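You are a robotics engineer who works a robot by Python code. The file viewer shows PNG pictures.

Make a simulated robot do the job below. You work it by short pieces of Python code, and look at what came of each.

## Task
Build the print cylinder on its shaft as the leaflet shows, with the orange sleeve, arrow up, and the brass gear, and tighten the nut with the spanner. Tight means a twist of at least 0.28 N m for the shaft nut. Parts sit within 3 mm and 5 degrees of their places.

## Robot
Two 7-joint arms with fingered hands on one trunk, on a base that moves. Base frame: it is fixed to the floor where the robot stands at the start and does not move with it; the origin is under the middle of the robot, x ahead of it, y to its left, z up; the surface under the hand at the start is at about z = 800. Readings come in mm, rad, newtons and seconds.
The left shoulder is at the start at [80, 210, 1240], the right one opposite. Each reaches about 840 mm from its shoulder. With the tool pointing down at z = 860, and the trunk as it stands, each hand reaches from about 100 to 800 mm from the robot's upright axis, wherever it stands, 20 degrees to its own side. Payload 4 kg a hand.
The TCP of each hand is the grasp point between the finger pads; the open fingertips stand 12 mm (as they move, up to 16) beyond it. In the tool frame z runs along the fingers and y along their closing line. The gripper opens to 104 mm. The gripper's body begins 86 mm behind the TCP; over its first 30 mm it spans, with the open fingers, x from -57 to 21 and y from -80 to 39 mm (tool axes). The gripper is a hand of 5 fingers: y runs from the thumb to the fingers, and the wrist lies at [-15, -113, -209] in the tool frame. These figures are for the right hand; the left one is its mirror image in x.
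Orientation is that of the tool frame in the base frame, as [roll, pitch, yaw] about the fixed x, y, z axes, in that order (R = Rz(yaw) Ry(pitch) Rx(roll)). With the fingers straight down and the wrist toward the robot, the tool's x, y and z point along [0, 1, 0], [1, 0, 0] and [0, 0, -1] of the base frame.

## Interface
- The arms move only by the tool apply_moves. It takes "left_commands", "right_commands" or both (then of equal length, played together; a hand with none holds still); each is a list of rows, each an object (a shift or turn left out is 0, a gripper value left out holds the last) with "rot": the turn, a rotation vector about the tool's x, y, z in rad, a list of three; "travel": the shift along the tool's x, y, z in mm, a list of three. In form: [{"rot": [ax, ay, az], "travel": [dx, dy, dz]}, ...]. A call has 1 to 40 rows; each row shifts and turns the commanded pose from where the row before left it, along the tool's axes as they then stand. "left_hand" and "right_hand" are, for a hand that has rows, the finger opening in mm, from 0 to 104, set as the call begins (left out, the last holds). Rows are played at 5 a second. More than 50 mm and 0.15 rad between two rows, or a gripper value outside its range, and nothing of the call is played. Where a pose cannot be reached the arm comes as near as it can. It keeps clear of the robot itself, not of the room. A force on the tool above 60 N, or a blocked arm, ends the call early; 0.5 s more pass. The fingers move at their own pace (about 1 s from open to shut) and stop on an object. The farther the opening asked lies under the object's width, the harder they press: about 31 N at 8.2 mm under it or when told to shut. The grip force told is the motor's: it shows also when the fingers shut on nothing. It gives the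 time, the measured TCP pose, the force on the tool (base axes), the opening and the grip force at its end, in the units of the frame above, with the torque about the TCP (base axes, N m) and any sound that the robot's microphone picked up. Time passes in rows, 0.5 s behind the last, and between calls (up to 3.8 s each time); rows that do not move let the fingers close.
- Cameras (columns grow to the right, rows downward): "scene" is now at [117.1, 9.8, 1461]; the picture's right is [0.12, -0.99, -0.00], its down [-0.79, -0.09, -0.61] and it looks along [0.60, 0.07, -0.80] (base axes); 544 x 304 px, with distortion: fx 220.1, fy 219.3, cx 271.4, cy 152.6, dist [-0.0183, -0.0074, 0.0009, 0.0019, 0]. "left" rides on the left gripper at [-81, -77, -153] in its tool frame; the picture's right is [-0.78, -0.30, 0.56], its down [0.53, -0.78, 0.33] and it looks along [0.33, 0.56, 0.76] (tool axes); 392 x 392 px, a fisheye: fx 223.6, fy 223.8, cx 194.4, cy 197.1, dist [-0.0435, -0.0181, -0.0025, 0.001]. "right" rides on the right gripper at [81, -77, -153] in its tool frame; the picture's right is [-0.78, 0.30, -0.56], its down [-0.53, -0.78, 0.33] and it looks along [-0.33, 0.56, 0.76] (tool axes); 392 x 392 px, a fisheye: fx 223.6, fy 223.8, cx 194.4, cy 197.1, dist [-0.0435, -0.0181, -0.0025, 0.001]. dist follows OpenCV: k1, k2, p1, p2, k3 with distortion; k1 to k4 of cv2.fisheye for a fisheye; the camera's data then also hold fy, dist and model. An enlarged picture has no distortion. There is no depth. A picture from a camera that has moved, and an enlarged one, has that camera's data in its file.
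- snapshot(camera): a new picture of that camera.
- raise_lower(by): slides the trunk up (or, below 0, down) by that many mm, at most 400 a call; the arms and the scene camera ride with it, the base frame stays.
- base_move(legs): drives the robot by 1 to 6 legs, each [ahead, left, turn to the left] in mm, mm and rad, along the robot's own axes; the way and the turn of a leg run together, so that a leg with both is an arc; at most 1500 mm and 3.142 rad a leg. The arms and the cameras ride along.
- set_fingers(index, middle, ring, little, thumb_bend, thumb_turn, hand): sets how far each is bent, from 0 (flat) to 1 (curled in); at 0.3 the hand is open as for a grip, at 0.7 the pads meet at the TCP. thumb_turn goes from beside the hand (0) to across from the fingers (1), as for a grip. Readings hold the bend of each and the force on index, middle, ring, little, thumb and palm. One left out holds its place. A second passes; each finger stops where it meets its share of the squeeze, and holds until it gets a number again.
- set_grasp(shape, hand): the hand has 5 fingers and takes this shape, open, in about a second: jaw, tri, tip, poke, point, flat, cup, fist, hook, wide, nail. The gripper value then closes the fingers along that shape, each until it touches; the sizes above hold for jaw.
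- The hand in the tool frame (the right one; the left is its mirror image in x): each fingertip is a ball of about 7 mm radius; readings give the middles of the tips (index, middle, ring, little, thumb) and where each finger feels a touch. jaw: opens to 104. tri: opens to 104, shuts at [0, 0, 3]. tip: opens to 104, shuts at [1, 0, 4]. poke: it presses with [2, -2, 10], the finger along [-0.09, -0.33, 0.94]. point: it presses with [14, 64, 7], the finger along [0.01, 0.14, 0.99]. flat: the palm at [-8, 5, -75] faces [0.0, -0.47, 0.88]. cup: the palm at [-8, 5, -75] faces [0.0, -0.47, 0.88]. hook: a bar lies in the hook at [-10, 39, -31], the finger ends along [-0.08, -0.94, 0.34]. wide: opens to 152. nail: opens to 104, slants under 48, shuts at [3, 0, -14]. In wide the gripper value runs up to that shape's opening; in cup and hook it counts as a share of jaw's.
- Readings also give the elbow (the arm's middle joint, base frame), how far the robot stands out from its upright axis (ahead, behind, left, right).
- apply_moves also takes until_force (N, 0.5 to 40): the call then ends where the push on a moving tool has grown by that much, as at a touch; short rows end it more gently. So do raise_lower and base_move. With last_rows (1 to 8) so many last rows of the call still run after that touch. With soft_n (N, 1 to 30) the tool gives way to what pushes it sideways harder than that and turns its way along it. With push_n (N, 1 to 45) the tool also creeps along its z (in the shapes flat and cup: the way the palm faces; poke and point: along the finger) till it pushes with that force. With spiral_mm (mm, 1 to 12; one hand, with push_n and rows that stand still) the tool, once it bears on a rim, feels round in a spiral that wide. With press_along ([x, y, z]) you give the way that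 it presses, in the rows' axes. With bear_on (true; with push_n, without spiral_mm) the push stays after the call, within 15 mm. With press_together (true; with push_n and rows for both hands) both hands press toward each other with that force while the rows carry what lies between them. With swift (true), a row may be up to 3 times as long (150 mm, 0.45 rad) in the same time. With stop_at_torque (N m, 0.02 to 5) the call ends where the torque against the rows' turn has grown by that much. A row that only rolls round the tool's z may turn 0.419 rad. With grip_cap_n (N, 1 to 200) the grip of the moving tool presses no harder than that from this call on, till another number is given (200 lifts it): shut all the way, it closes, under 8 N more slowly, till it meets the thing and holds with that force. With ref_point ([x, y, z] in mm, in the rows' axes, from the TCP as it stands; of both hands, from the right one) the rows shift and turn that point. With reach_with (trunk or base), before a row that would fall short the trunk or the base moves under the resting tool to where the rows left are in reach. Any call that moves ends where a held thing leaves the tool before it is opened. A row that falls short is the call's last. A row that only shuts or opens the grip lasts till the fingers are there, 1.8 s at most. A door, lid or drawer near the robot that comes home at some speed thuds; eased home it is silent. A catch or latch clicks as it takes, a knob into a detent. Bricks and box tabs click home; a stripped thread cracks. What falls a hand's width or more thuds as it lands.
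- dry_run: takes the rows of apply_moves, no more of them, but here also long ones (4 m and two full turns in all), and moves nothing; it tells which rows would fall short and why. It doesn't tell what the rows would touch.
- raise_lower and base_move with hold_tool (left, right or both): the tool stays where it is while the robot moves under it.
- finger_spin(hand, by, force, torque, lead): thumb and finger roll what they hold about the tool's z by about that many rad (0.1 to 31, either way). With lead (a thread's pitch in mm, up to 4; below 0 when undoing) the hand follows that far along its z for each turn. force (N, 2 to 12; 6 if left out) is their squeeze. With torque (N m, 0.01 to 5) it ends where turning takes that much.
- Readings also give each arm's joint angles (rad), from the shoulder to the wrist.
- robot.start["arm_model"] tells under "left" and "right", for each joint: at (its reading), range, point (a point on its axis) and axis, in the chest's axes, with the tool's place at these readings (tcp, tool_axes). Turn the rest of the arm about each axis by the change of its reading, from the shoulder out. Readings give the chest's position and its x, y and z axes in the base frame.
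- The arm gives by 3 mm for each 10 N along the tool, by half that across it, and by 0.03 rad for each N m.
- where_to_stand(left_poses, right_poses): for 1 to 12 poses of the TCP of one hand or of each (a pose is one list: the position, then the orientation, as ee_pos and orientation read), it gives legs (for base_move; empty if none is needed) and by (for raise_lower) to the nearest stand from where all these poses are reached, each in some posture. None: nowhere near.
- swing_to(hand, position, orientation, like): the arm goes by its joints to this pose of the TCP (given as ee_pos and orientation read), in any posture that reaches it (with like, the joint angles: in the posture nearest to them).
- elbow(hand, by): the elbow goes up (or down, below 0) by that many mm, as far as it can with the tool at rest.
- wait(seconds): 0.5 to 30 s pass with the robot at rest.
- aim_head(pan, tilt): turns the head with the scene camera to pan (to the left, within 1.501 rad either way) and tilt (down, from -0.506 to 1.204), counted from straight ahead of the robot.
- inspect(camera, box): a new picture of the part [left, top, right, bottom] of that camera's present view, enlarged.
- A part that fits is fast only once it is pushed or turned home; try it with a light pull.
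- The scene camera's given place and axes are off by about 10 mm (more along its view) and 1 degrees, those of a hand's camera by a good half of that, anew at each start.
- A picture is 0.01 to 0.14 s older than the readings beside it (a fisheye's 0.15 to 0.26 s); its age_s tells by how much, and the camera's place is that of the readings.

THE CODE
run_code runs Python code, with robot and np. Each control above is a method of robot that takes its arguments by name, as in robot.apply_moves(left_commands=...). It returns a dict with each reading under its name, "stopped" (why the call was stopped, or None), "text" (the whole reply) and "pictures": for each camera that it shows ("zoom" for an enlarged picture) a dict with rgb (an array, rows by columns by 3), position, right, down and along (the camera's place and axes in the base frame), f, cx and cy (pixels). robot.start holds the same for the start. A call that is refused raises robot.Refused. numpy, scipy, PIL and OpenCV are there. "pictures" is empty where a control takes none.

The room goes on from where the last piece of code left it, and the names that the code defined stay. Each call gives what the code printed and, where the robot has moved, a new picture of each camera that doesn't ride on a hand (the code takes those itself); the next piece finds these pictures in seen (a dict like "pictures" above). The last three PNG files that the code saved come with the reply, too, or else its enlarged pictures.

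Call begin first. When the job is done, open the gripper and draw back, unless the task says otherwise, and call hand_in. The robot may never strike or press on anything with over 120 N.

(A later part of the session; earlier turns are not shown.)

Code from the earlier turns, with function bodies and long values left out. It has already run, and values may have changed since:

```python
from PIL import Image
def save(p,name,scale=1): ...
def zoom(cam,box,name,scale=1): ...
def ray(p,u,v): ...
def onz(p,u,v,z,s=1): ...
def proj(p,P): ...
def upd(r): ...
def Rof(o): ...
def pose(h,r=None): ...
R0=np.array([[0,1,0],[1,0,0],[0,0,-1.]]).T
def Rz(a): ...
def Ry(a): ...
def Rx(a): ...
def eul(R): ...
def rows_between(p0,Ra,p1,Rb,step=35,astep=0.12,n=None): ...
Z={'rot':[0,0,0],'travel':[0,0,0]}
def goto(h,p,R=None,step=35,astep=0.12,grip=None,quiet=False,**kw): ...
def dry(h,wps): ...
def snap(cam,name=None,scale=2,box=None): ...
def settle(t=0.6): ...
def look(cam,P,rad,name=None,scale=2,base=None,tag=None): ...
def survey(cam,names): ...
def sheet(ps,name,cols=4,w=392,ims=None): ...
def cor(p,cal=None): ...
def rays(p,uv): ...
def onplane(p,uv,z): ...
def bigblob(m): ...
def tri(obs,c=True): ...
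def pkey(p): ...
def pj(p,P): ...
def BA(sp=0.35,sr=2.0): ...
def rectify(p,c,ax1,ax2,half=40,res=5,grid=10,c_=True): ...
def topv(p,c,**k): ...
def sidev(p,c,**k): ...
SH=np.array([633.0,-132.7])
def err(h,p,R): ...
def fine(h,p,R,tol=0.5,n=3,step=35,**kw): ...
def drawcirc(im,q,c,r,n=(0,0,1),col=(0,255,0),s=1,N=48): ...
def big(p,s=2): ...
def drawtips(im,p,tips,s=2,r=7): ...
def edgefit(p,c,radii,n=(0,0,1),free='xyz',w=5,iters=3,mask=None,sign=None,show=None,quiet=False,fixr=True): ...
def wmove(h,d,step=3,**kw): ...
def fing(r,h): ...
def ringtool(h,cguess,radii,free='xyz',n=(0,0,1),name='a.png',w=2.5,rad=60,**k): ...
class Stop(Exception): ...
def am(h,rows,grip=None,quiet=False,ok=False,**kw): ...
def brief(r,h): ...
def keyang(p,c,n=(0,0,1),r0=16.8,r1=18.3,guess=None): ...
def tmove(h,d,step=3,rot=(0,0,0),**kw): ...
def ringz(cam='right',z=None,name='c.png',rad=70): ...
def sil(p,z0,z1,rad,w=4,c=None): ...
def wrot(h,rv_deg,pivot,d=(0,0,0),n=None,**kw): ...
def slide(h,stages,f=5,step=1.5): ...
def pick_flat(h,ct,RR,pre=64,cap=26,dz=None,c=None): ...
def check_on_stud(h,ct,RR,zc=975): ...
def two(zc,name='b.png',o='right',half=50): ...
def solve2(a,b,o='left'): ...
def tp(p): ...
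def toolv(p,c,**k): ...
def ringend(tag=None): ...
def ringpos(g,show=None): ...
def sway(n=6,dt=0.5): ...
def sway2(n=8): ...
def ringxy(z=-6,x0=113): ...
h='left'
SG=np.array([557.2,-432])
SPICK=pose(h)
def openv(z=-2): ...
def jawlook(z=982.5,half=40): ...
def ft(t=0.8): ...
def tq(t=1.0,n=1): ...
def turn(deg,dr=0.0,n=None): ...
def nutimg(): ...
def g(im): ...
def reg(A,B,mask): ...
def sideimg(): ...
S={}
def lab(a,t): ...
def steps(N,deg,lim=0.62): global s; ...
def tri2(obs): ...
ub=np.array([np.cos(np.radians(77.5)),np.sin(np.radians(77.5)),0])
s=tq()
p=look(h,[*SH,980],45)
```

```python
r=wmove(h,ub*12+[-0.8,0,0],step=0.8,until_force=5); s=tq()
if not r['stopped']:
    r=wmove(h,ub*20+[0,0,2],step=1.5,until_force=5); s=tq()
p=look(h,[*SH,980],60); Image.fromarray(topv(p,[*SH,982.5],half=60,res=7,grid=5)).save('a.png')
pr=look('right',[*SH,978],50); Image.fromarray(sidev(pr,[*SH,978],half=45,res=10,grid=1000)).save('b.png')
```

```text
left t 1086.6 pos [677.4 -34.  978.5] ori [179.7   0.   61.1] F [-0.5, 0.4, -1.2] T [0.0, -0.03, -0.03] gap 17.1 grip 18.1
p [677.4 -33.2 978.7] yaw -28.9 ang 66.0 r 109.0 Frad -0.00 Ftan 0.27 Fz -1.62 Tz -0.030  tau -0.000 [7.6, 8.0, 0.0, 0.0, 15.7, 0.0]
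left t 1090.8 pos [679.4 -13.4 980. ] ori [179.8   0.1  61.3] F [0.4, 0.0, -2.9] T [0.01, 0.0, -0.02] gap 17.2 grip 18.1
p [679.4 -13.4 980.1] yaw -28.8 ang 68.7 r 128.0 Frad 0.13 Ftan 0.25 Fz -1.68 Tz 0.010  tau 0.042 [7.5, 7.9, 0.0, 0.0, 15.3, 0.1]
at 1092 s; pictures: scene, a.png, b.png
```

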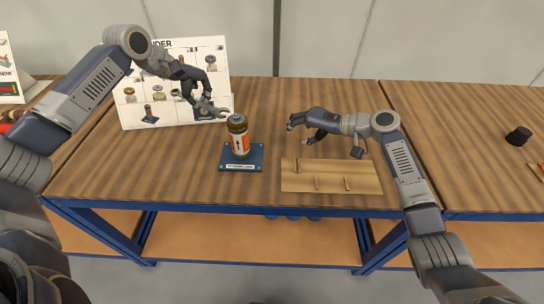

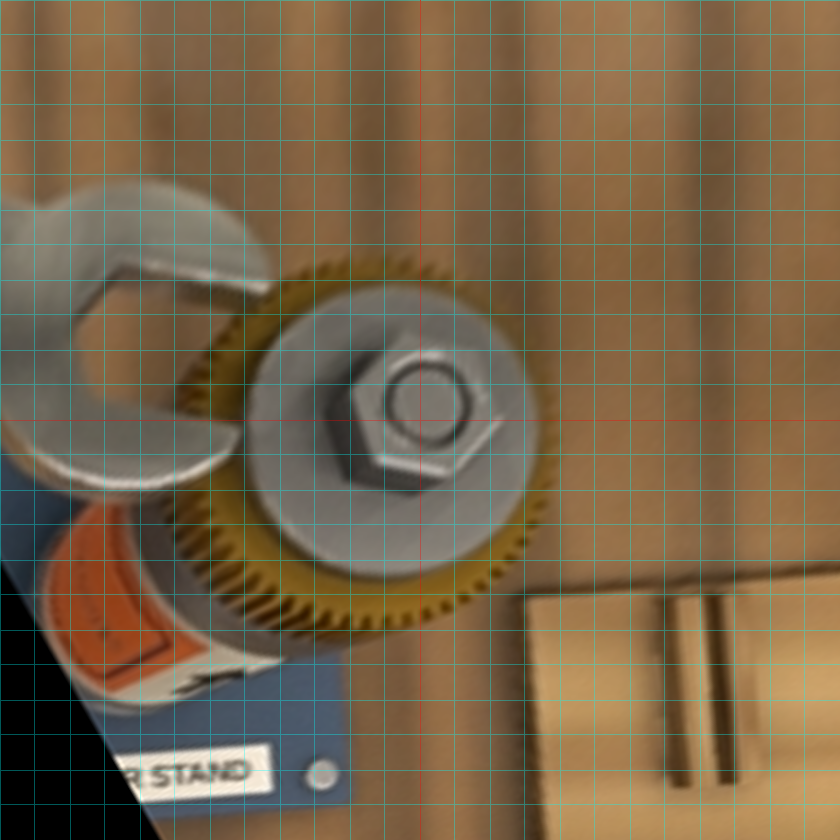

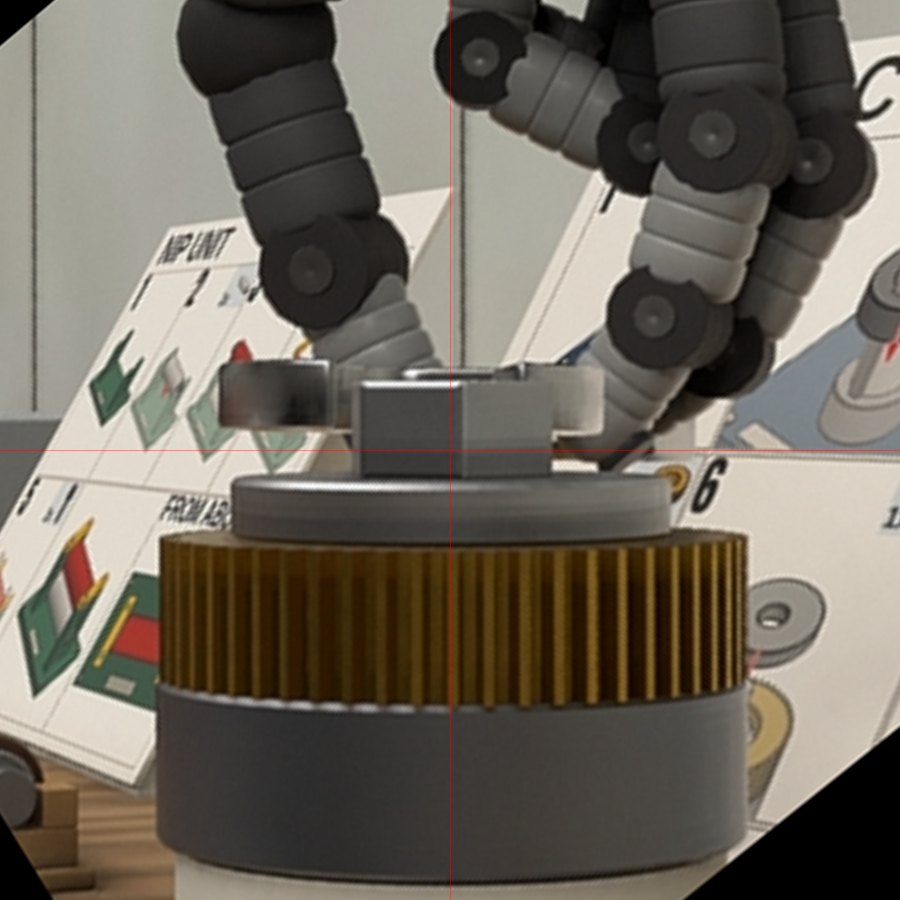

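```python
pr=look('right',[*SH,900],115); Image.fromarray(sidev(pr,[*SH,900],half=110,res=4.5,grid=1000)).save('b.png')
wmove(h,[0,5,42],step=5)
Rr=Rz(60)@R0@Rx(-10)
wp=[(np.array([630,-420,960.]),Rz(66)@R0@Rx(-22)),(np.array([590,-740,970.]),Rr)]
r=dry('right',wp)
if 'every row is in reach' in r['text']:
    for p_,R_ in wp: goto('right',p_,R_,step=20,astep=0.06)
print(SPICK, SG)
Rl=Rz(1.4)@R0
_=dry(h,[(np.array([560,-30,1025.]),Rl),(np.array([525,-90,1025.]),Rl),(np.array([520,-330,1025.]),Rl),(np.array([550,-425,880.]),Rl),(np.array([557,-432,823.]),Rl)])
```

```text
left t 1094.1 pos [ 682.5   -8.9 1020.8] ori [179.6   0.   61.2] F [0.1, 0.6, -1.4] T [0.0, 0.0, -0.03] gap 17.2 grip 18.1
every row is in reach
right fingertips at the last pose, as now bent (base frame): [[598.0, -711.0, 973.0], [612.0, -719.0, 973.0], [604.0, -767.0, 1026.0], [612.0, -774.0, 1031.0], [576.0, -765.0, 964.0]]
right t 1096.1 pos [ 629.2 -421.6  960.3] ori [158.1  -0.2 156.2] F [-0.4, -0.3, 0.2] T [0.01, 0.02, -0.04] gap 43.4 grip 0.1
right t 1100.5 pos [ 588.7 -738.6  972.9] ori [170.    0.1 150.1] F [-0.4, -0.4, 0.4] T [0.02, -0.03, 0.02] gap 43.4 grip 0.0
(array([ 557.8, -432.2,  822.7]), array([[-0.02,  1.  , -0.  ],
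       [ 1.  ,  0.02, -0.  ],
       [-0.  , -0.  , -1.  ]])) [ 557.2 -432. ]
every row is in reach
left fingertips at the last pose, as now bent (base frame): [[570.0, -439.0, 820.0], [568.0, -423.0, 820.0], [549.0, -406.0, 889.0], [549.0, -394.0, 894.0], [540.0, -432.0, 821.0]]
at 1101 s; pictures: scene, b.png
```

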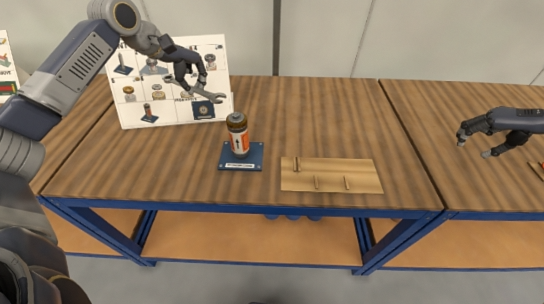

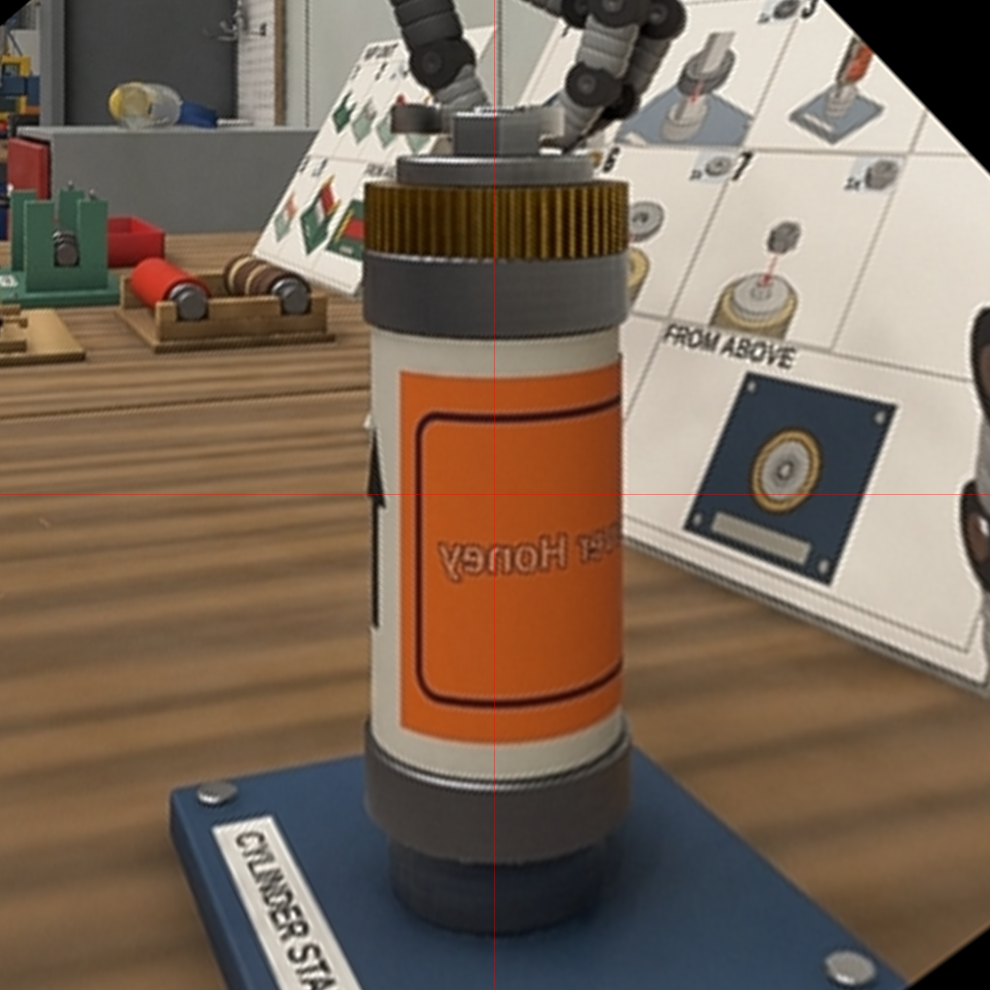

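```python
for p_ in ([560,-30,1028.],[520,-90,1028.],[515,-330,1025.],[552,-428,880.]):
    r=goto(h,np.array(p_),Rl,step=8,astep=0.025)
    print('  elbow',r.get('left_elbow'),r['left_finger forces'])
pl=robot.snapshot(camera='left')['pictures']['left']; Image.fromarray(pl['rgb']).resize((784,784),Image.BICUBIC).save('c.png')
ps=look('scene',[557,-432,850],160); Image.fromarray(ps['rgb']).resize((1088,608),Image.BICUBIC).save('a.png')
pr=look('right',[557,-432,850],140); Image.fromarray(sidev(pr,[557,-432,850],half=130,res=3.5,grid=1000)).save('b.png')
```

```text
left t 1105.2 pos [ 559.8  -30.  1028.9] ori [-179.7   -0.1   91. ] F [0.0, -0.2, -2.5] T [0.01, 0.03, -0.03] gap 16.3 grip 17.9
  elbow [255.0, 197.6, 1138.1] [6.9, 8.2, 0.1, 0.0, 15.2, 0.0]
left t 1107.7 pos [ 519.1  -89.4 1026. ] ori [179.7  -0.2  91.6] F [-0.3, -0.8, -2.7] T [-0.01, -0.03, -0.01] gap 16.9 grip 17.9
  elbow [282.3, 184.5, 1149.4] [7.6, 8.0, 0.0, 0.0, 15.6, 0.0]
left t 1115.0 pos [ 517.  -331.6 1027.8] ori [180.    0.2  91.6] F [-0.2, 0.2, -1.9] T [-0.01, -0.02, -0.01] gap 16.9 grip 17.9
  elbow [422.7, -20.4, 1190.3] [7.8, 7.3, 0.0, 0.0, 15.0, 0.0]
left t 1119.9 pos [ 550.7 -429.9  880.7] ori [179.9   0.1  91.2] F [0.7, -0.5, -2.3] T [0.05, 0.0, -0.02] gap 16.7 grip 17.9
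  elbow [428.7, -113.8, 1120.2] [7.3, 7.1, 0.0, 0.0, 14.4, 0.0]
at 1120 s; pictures: scene, c.png, a.png, b.png
```

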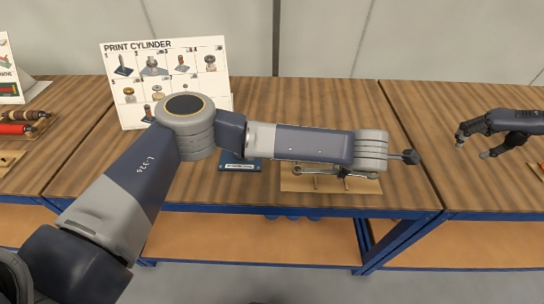

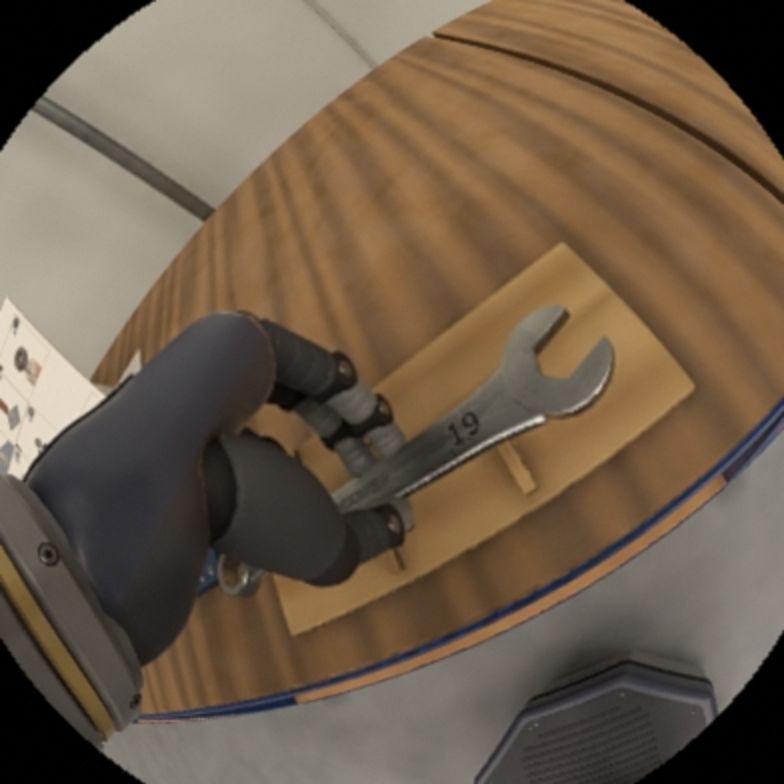

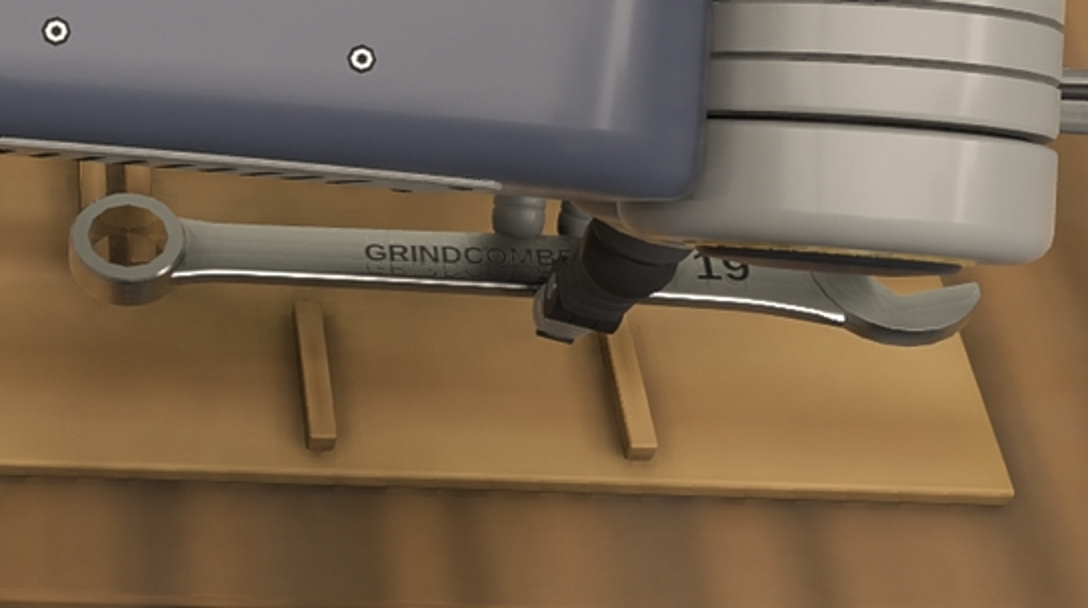

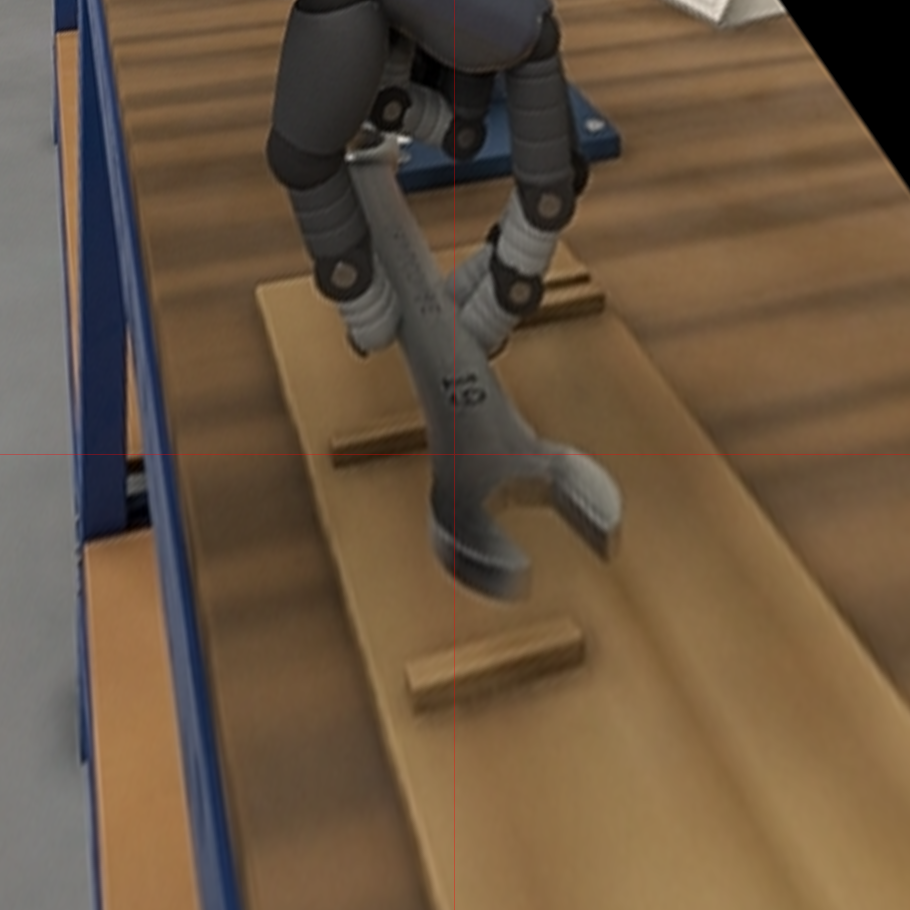

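```python
r=goto(h,np.array([557.5,-432,833.]),Rl,step=4,astep=0.025,until_force=5)
ft(); print(S['last'].get('left_elbow'))
def raillook():
    pl=robot.snapshot(camera='left')['pictures']['left']; Image.fromarray(pl['rgb']).resize((784,784),Image.BICUBIC).save('c.png')
    ps=look('scene',[557,-425,820],150); Image.fromarray(ps['rgb']).resize((1088,608),Image.BICUBIC).save('a.png')
    pr=look('right',[557,-432,825],110); Image.fromarray(sidev(pr,[557,-432,825],half=100,res=4.5,grid=1000)).save('b.png')
raillook()
```

```text
left t 1123.0 pos [ 557.2 -429.1  832. ] ori [-180.     0.2   91.2] F [-0.4, 0.5, -1.8] T [0.01, 0.01, 0.0] gap 17.0 grip 17.8
p [ 557.2 -429.1  832. ] F [-0.08, -0.04, -1.63] T [0.01, 0.01, -0.01] fing [7.8, 6.5, 0.0, 0.1, 14.2, 0.0]
[425.1, -120.4, 1094.3]
at 1124 s; pictures: scene, c.png, a.png, b.png
```

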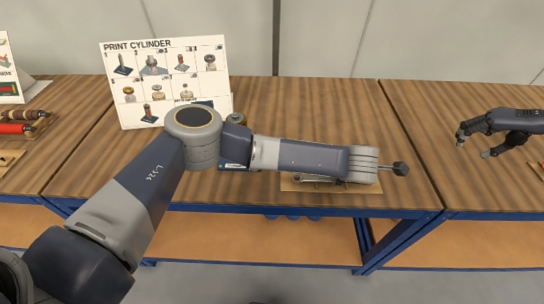

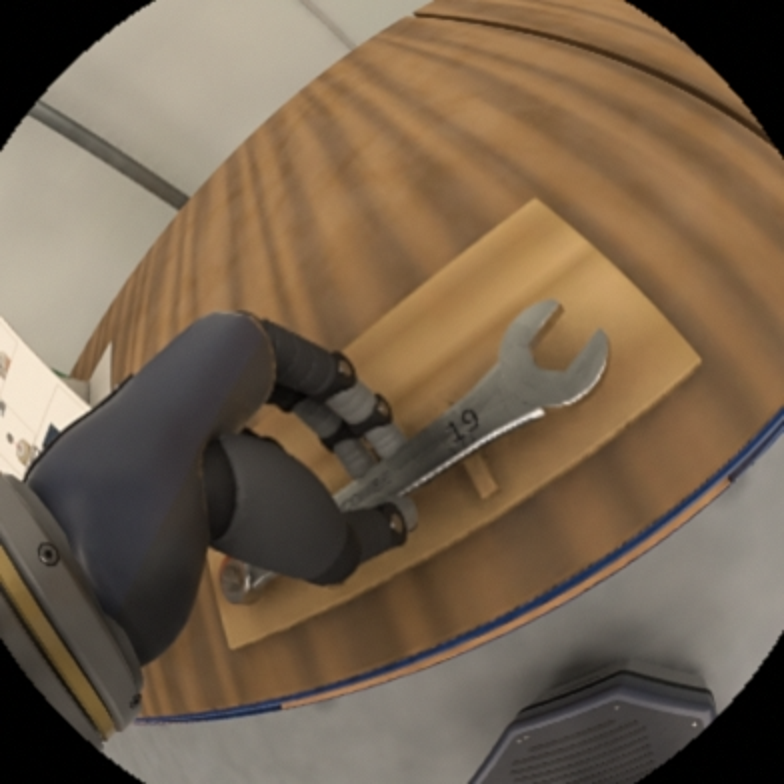

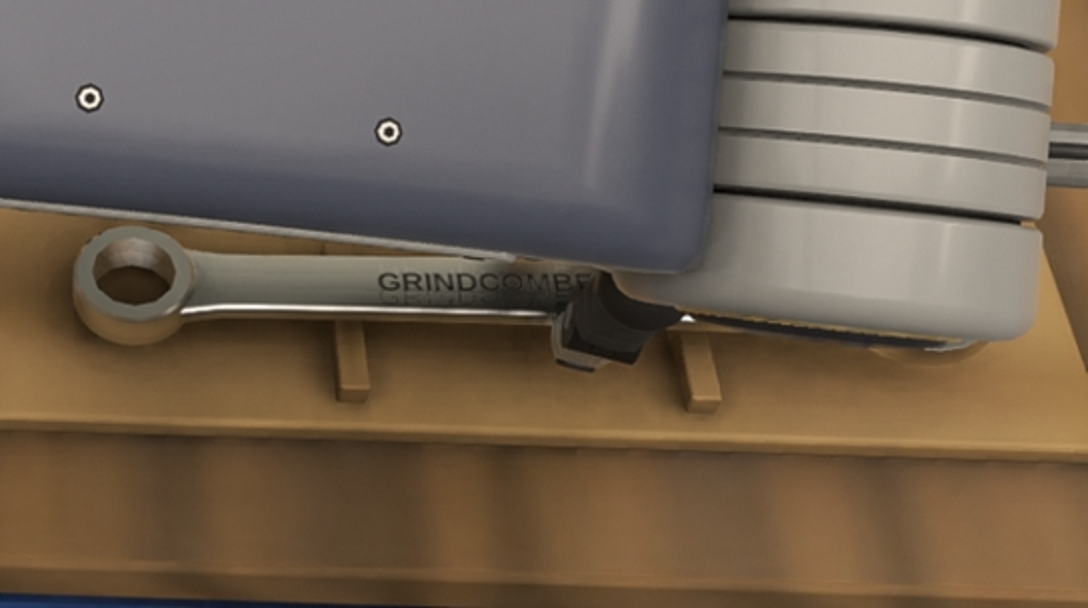

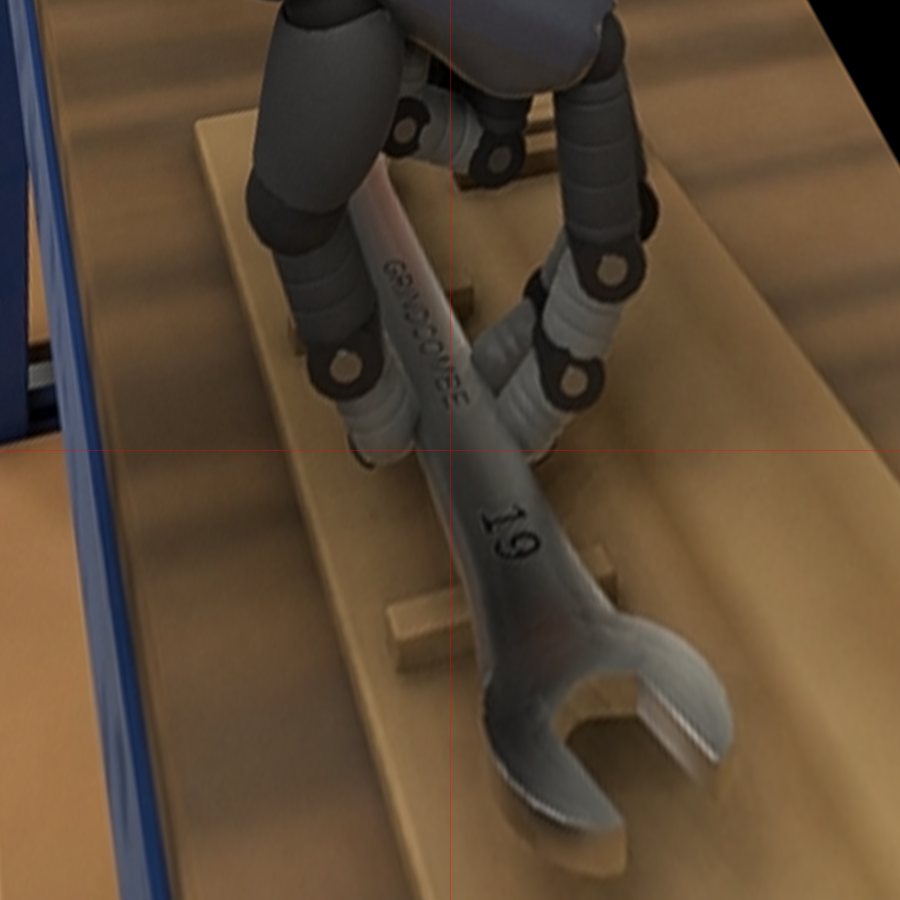

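```python
r=wmove(h,[0,-1.5,-10.5],step=0.8,until_force=3.5)
ft(1.0); raillook()
```

```text
left t 1126.8 pos [ 556.9 -432.2  822.4] ori [179.9   0.2  91.2] F [1.3, 0.3, 0.6] T [0.0, 0.04, -0.02] gap 17.3 grip 17.5
p [ 556.8 -432.3  822.3] F [0.64, 0.51, 1.03] T [0.04, -0.02, -0.01] fing [7.7, 8.4, 0.0, 0.0, 15.7, 0.1]
at 1128 s; pictures: scene, c.png, a.png, b.png
```

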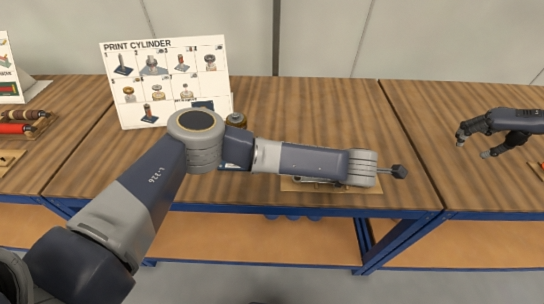

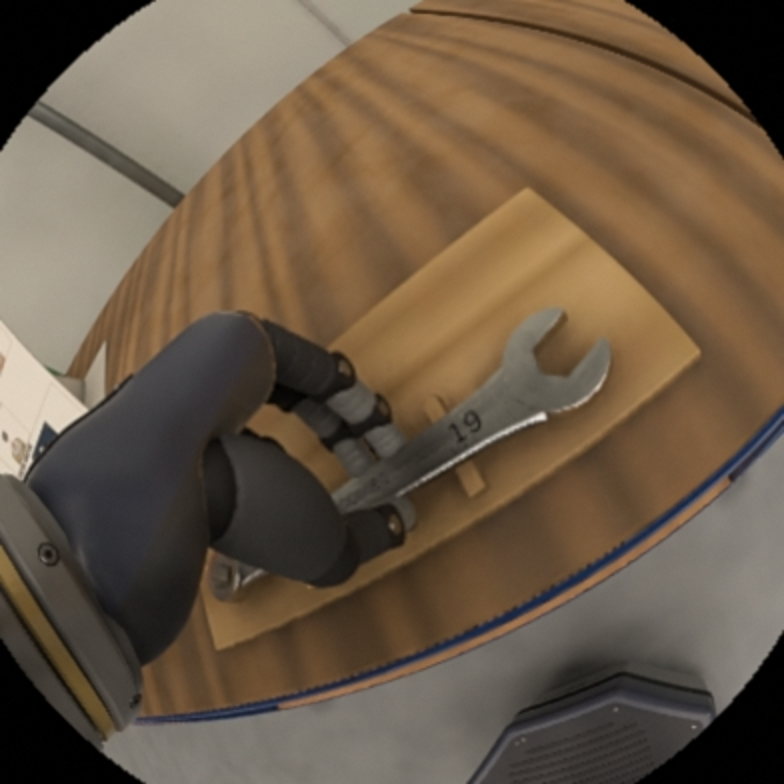

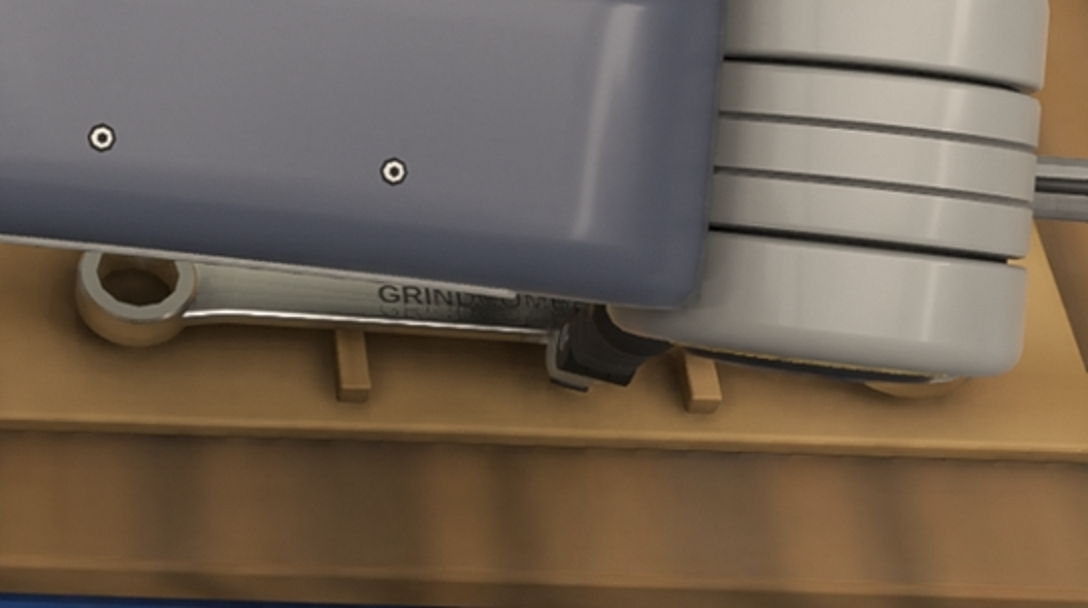

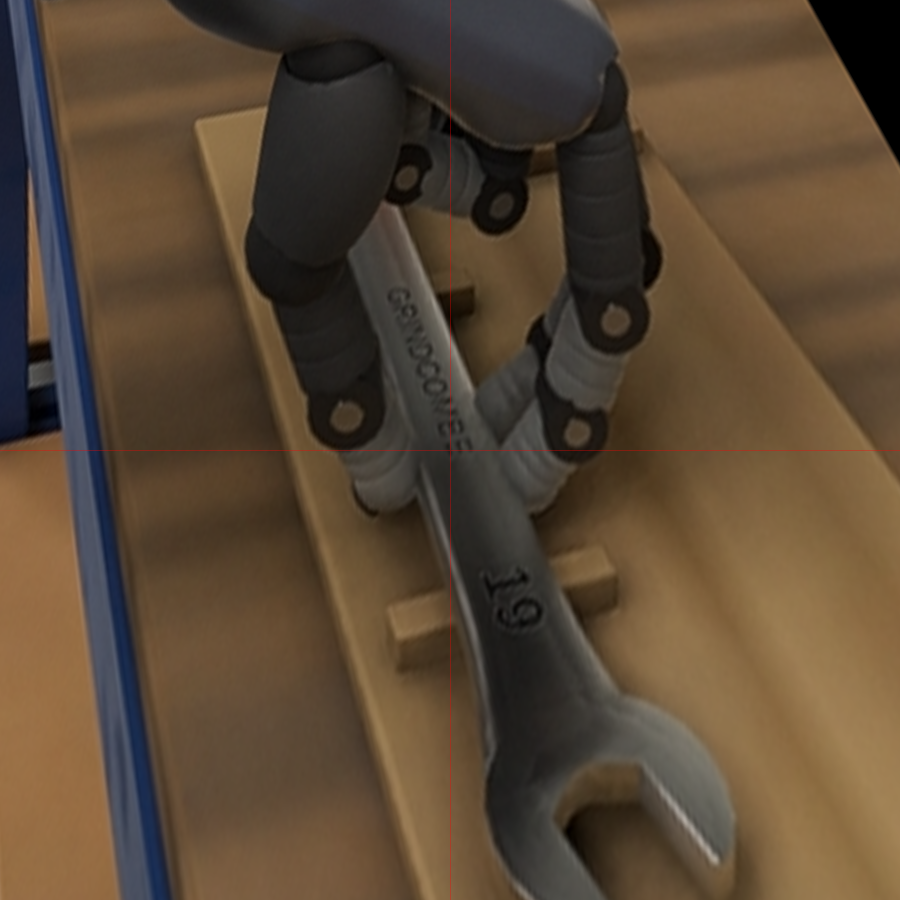

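```python
r=am(h,[Z]*5,grip=30); print(r['text'][-300:] if 'sound' in r['text'] else '')
r=am(h,[Z]*3,grip=44)
r=wmove(h,[0,0,25],step=4); r=wmove(h,[-5,0,70],step=15)
print([k for k in r if 'sound' in k or 'heard' in k])
raillook()
```

```text
left t 1129.6 pos [ 557.2 -433.   821.4] ori [179.9   0.2  91.2] F [-0.01, 0.07, 0.48] T [0.0, 0.0, 0.03] gap 31.8 grip 0.2

left t 1130.6 pos [ 557.2 -433.   821.4] ori [179.9   0.2  91.2] F [0.14, -0.04, -0.18] T [0.0, -0.03, -0.02] gap 44.5 grip 0.1
left t 1132.5 pos [ 556.3 -431.5  846.8] ori [179.9   0.2  91.2] F [-1.0, -0.8, -0.4] T [0.01, 0.01, 0.01] gap 44.5 grip 0.2
left t 1134.0 pos [ 553.9 -431.7  916.9] ori [179.9   0.2  91.2] F [-0.3, 0.0, 0.4] T [0.01, 0.02, 0.01] gap 44.6 grip 0.0
[]
at 1134 s; pictures: scene, c.png, a.png, b.png
```

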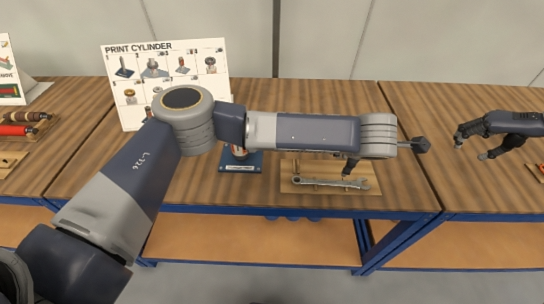

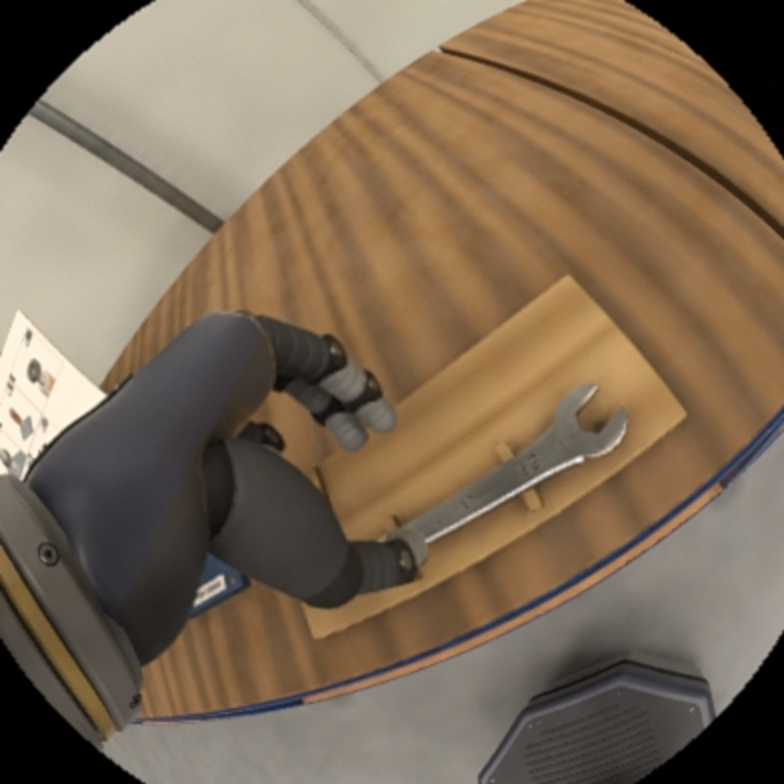

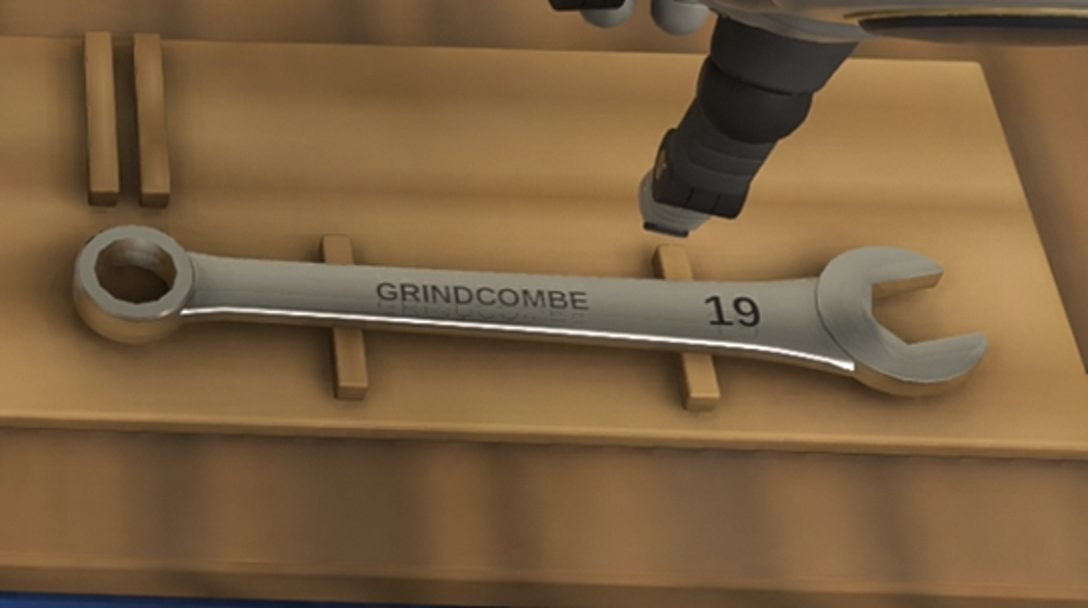

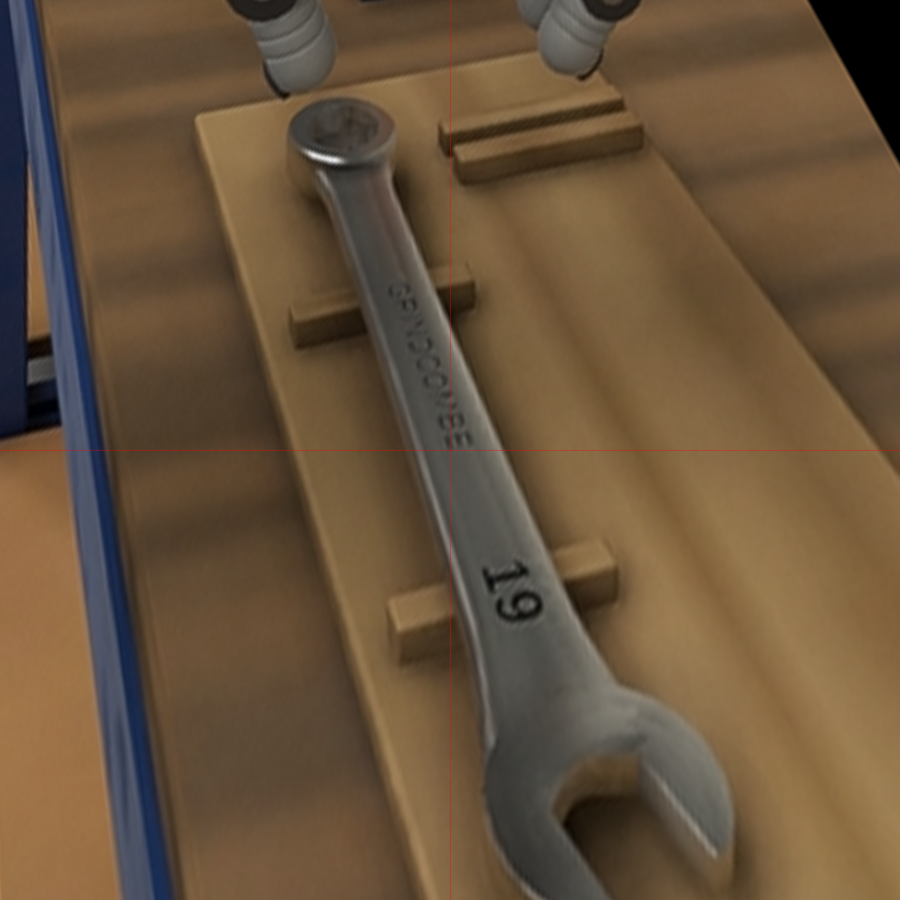

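```python
wpl=[(np.array([505,-340,1045.]),Rl),(np.array([470,-80,1050.]),Rl),(np.array([440,90,1030.]),Rl)]
r=dry(h,wpl)
if 'every row is in reach' in r['text']:
    for p_,R_ in wpl: goto(h,p_,R_,step=25)
wpr=[(np.array([440,-620,1030.]),Rz(30)@R0)]
r=dry('right',wpr)
if 'every row is in reach' in r['text']:
    for p_,R_ in wpr: goto('right',p_,R_,step=25,astep=0.08)
am(h,[Z]*3,grip=90); am('right',[Z]*3,grip=90)
ps=look('scene',[*SH,895],150); Image.fromarray(sidev(ps,[*SH,895],half=115,res=4,grid=1000)).save('a.png')
pz=robot.inspect(camera='scene',box=[70,28,260,138])['pictures']['zoom']; Image.fromarray(pz['rgb']).resize((1360,760),Image.BICUBIC).save('b.png')
ps=robot.snapshot(camera='scene')['pictures']['scene']
Image.fromarray(np.vstack([ps['rgb'],robot.start['pictures']['scene']['rgb']])).resize((1088,1216),Image.BICUBIC).save('c.png')
```

```text
every row is in reach
left fingertips at the last pose, as now bent (base frame): [[467.0, 81.0, 1028.0], [467.0, 99.0, 1028.0], [430.0, 114.0, 1087.0], [429.0, 125.0, 1094.0], [408.0, 88.0, 1030.0]]
left t 1135.7 pos [ 503.6 -341.1 1045.2] ori [-179.9    0.    91.5] F [0.7, 0.5, 0.4] T [0.02, 0.02, 0.02] gap 44.6 grip 0.0
left t 1138.5 pos [ 469.2  -79.8 1051.7] ori [-179.8   -0.1   91.4] F [-0.4, -0.8, -0.4] T [-0.04, -0.02, -0.01] gap 44.6 grip 0.1
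left t 1140.9 pos [ 440.7   89.1 1028.7] ori [-179.9   -0.1   91.5] F [-0.7, 0.8, 0.2] T [0.01, -0.04, 0.03] gap 44.6 grip 0.1
every row is in reach
right fingertips at the last pose, as now bent (base frame): [[461.0, -599.0, 1026.0], [469.0, -614.0, 1026.0], [446.0, -646.0, 1086.0], [451.0, -656.0, 1092.0], [414.0, -635.0, 1027.0]]
right t 1143.6 pos [ 440.7 -619.7 1030.9] ori [-180.    -0.2  120. ] F [0.4, 0.5, 0.1] T [-0.01, 0.0, 0.02] gap 43.4 grip 0.1
left t 1145.0 pos [ 440.7   89.3 1028.6] ori [-179.9   -0.1   91.5] F [0.04, 0.05, -0.05] T [0.02, -0.01, 0.01] gap 88.1 grip 0.1
right t 1146.2 pos [ 440.7 -619.7 1030.8] ori [-180.    -0.2  120. ] F [-0.01, 0.04, -0.16] T [-0.01, 0.03, -0.03] gap 91.4 grip 0.1
at 1146 s; pictures: scene, a.png, b.png, c.png
```

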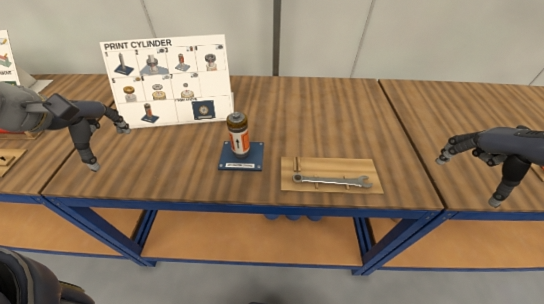

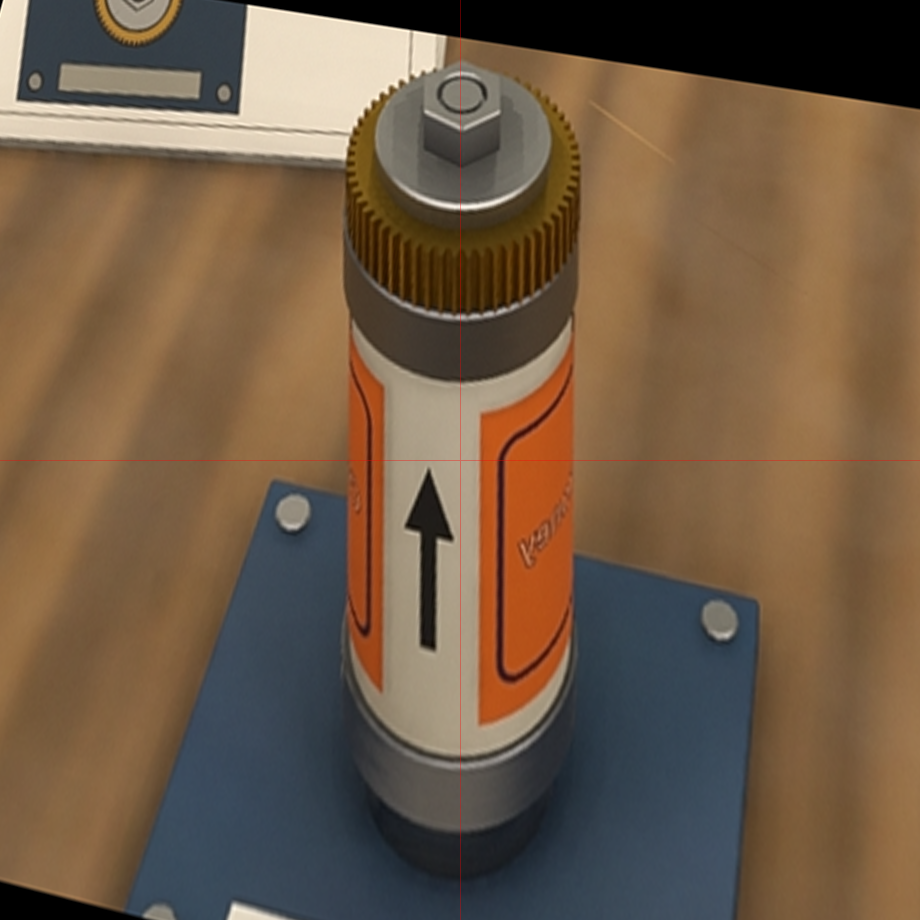

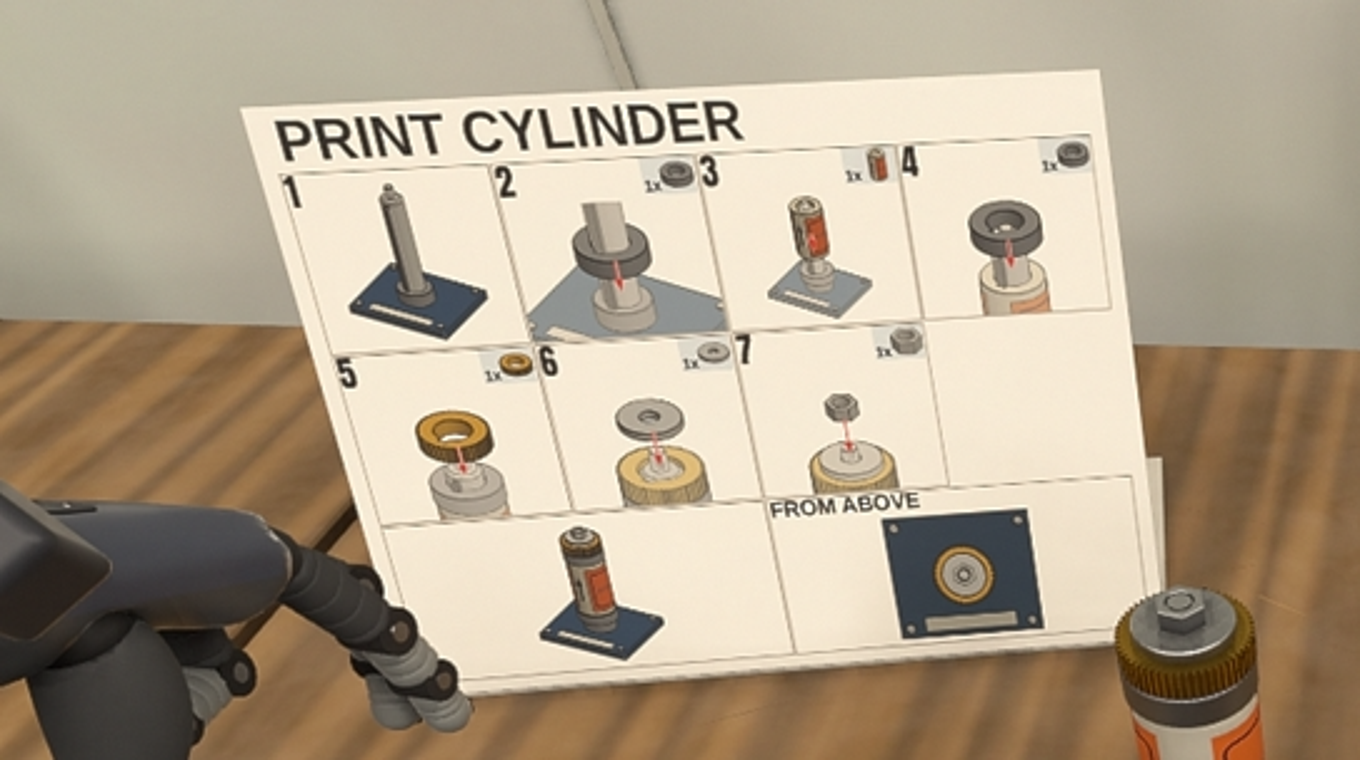

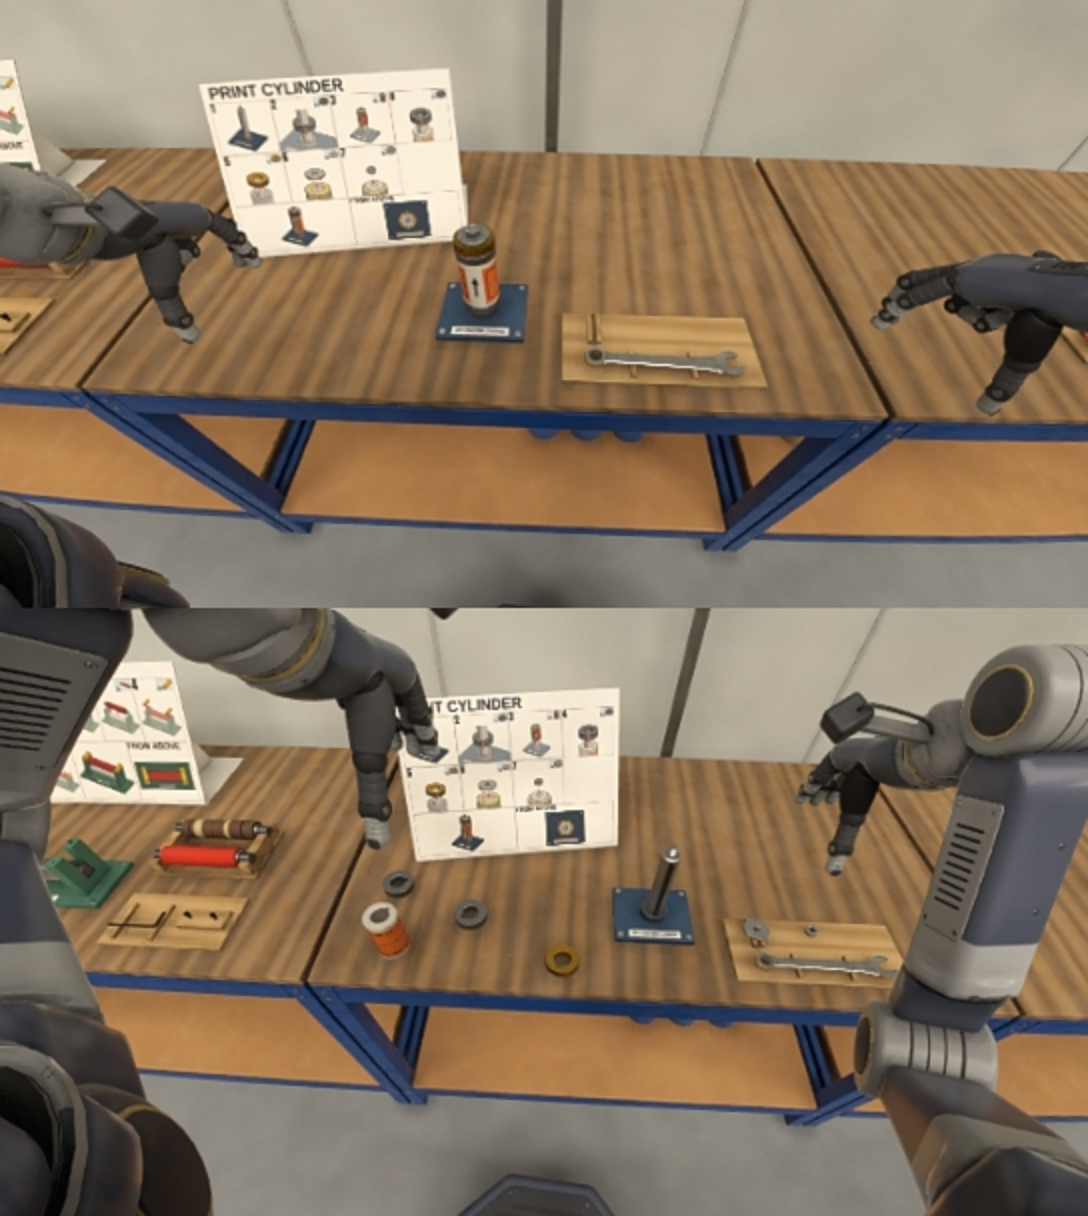

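Request:
hand_in()

```text
Handed in.
```

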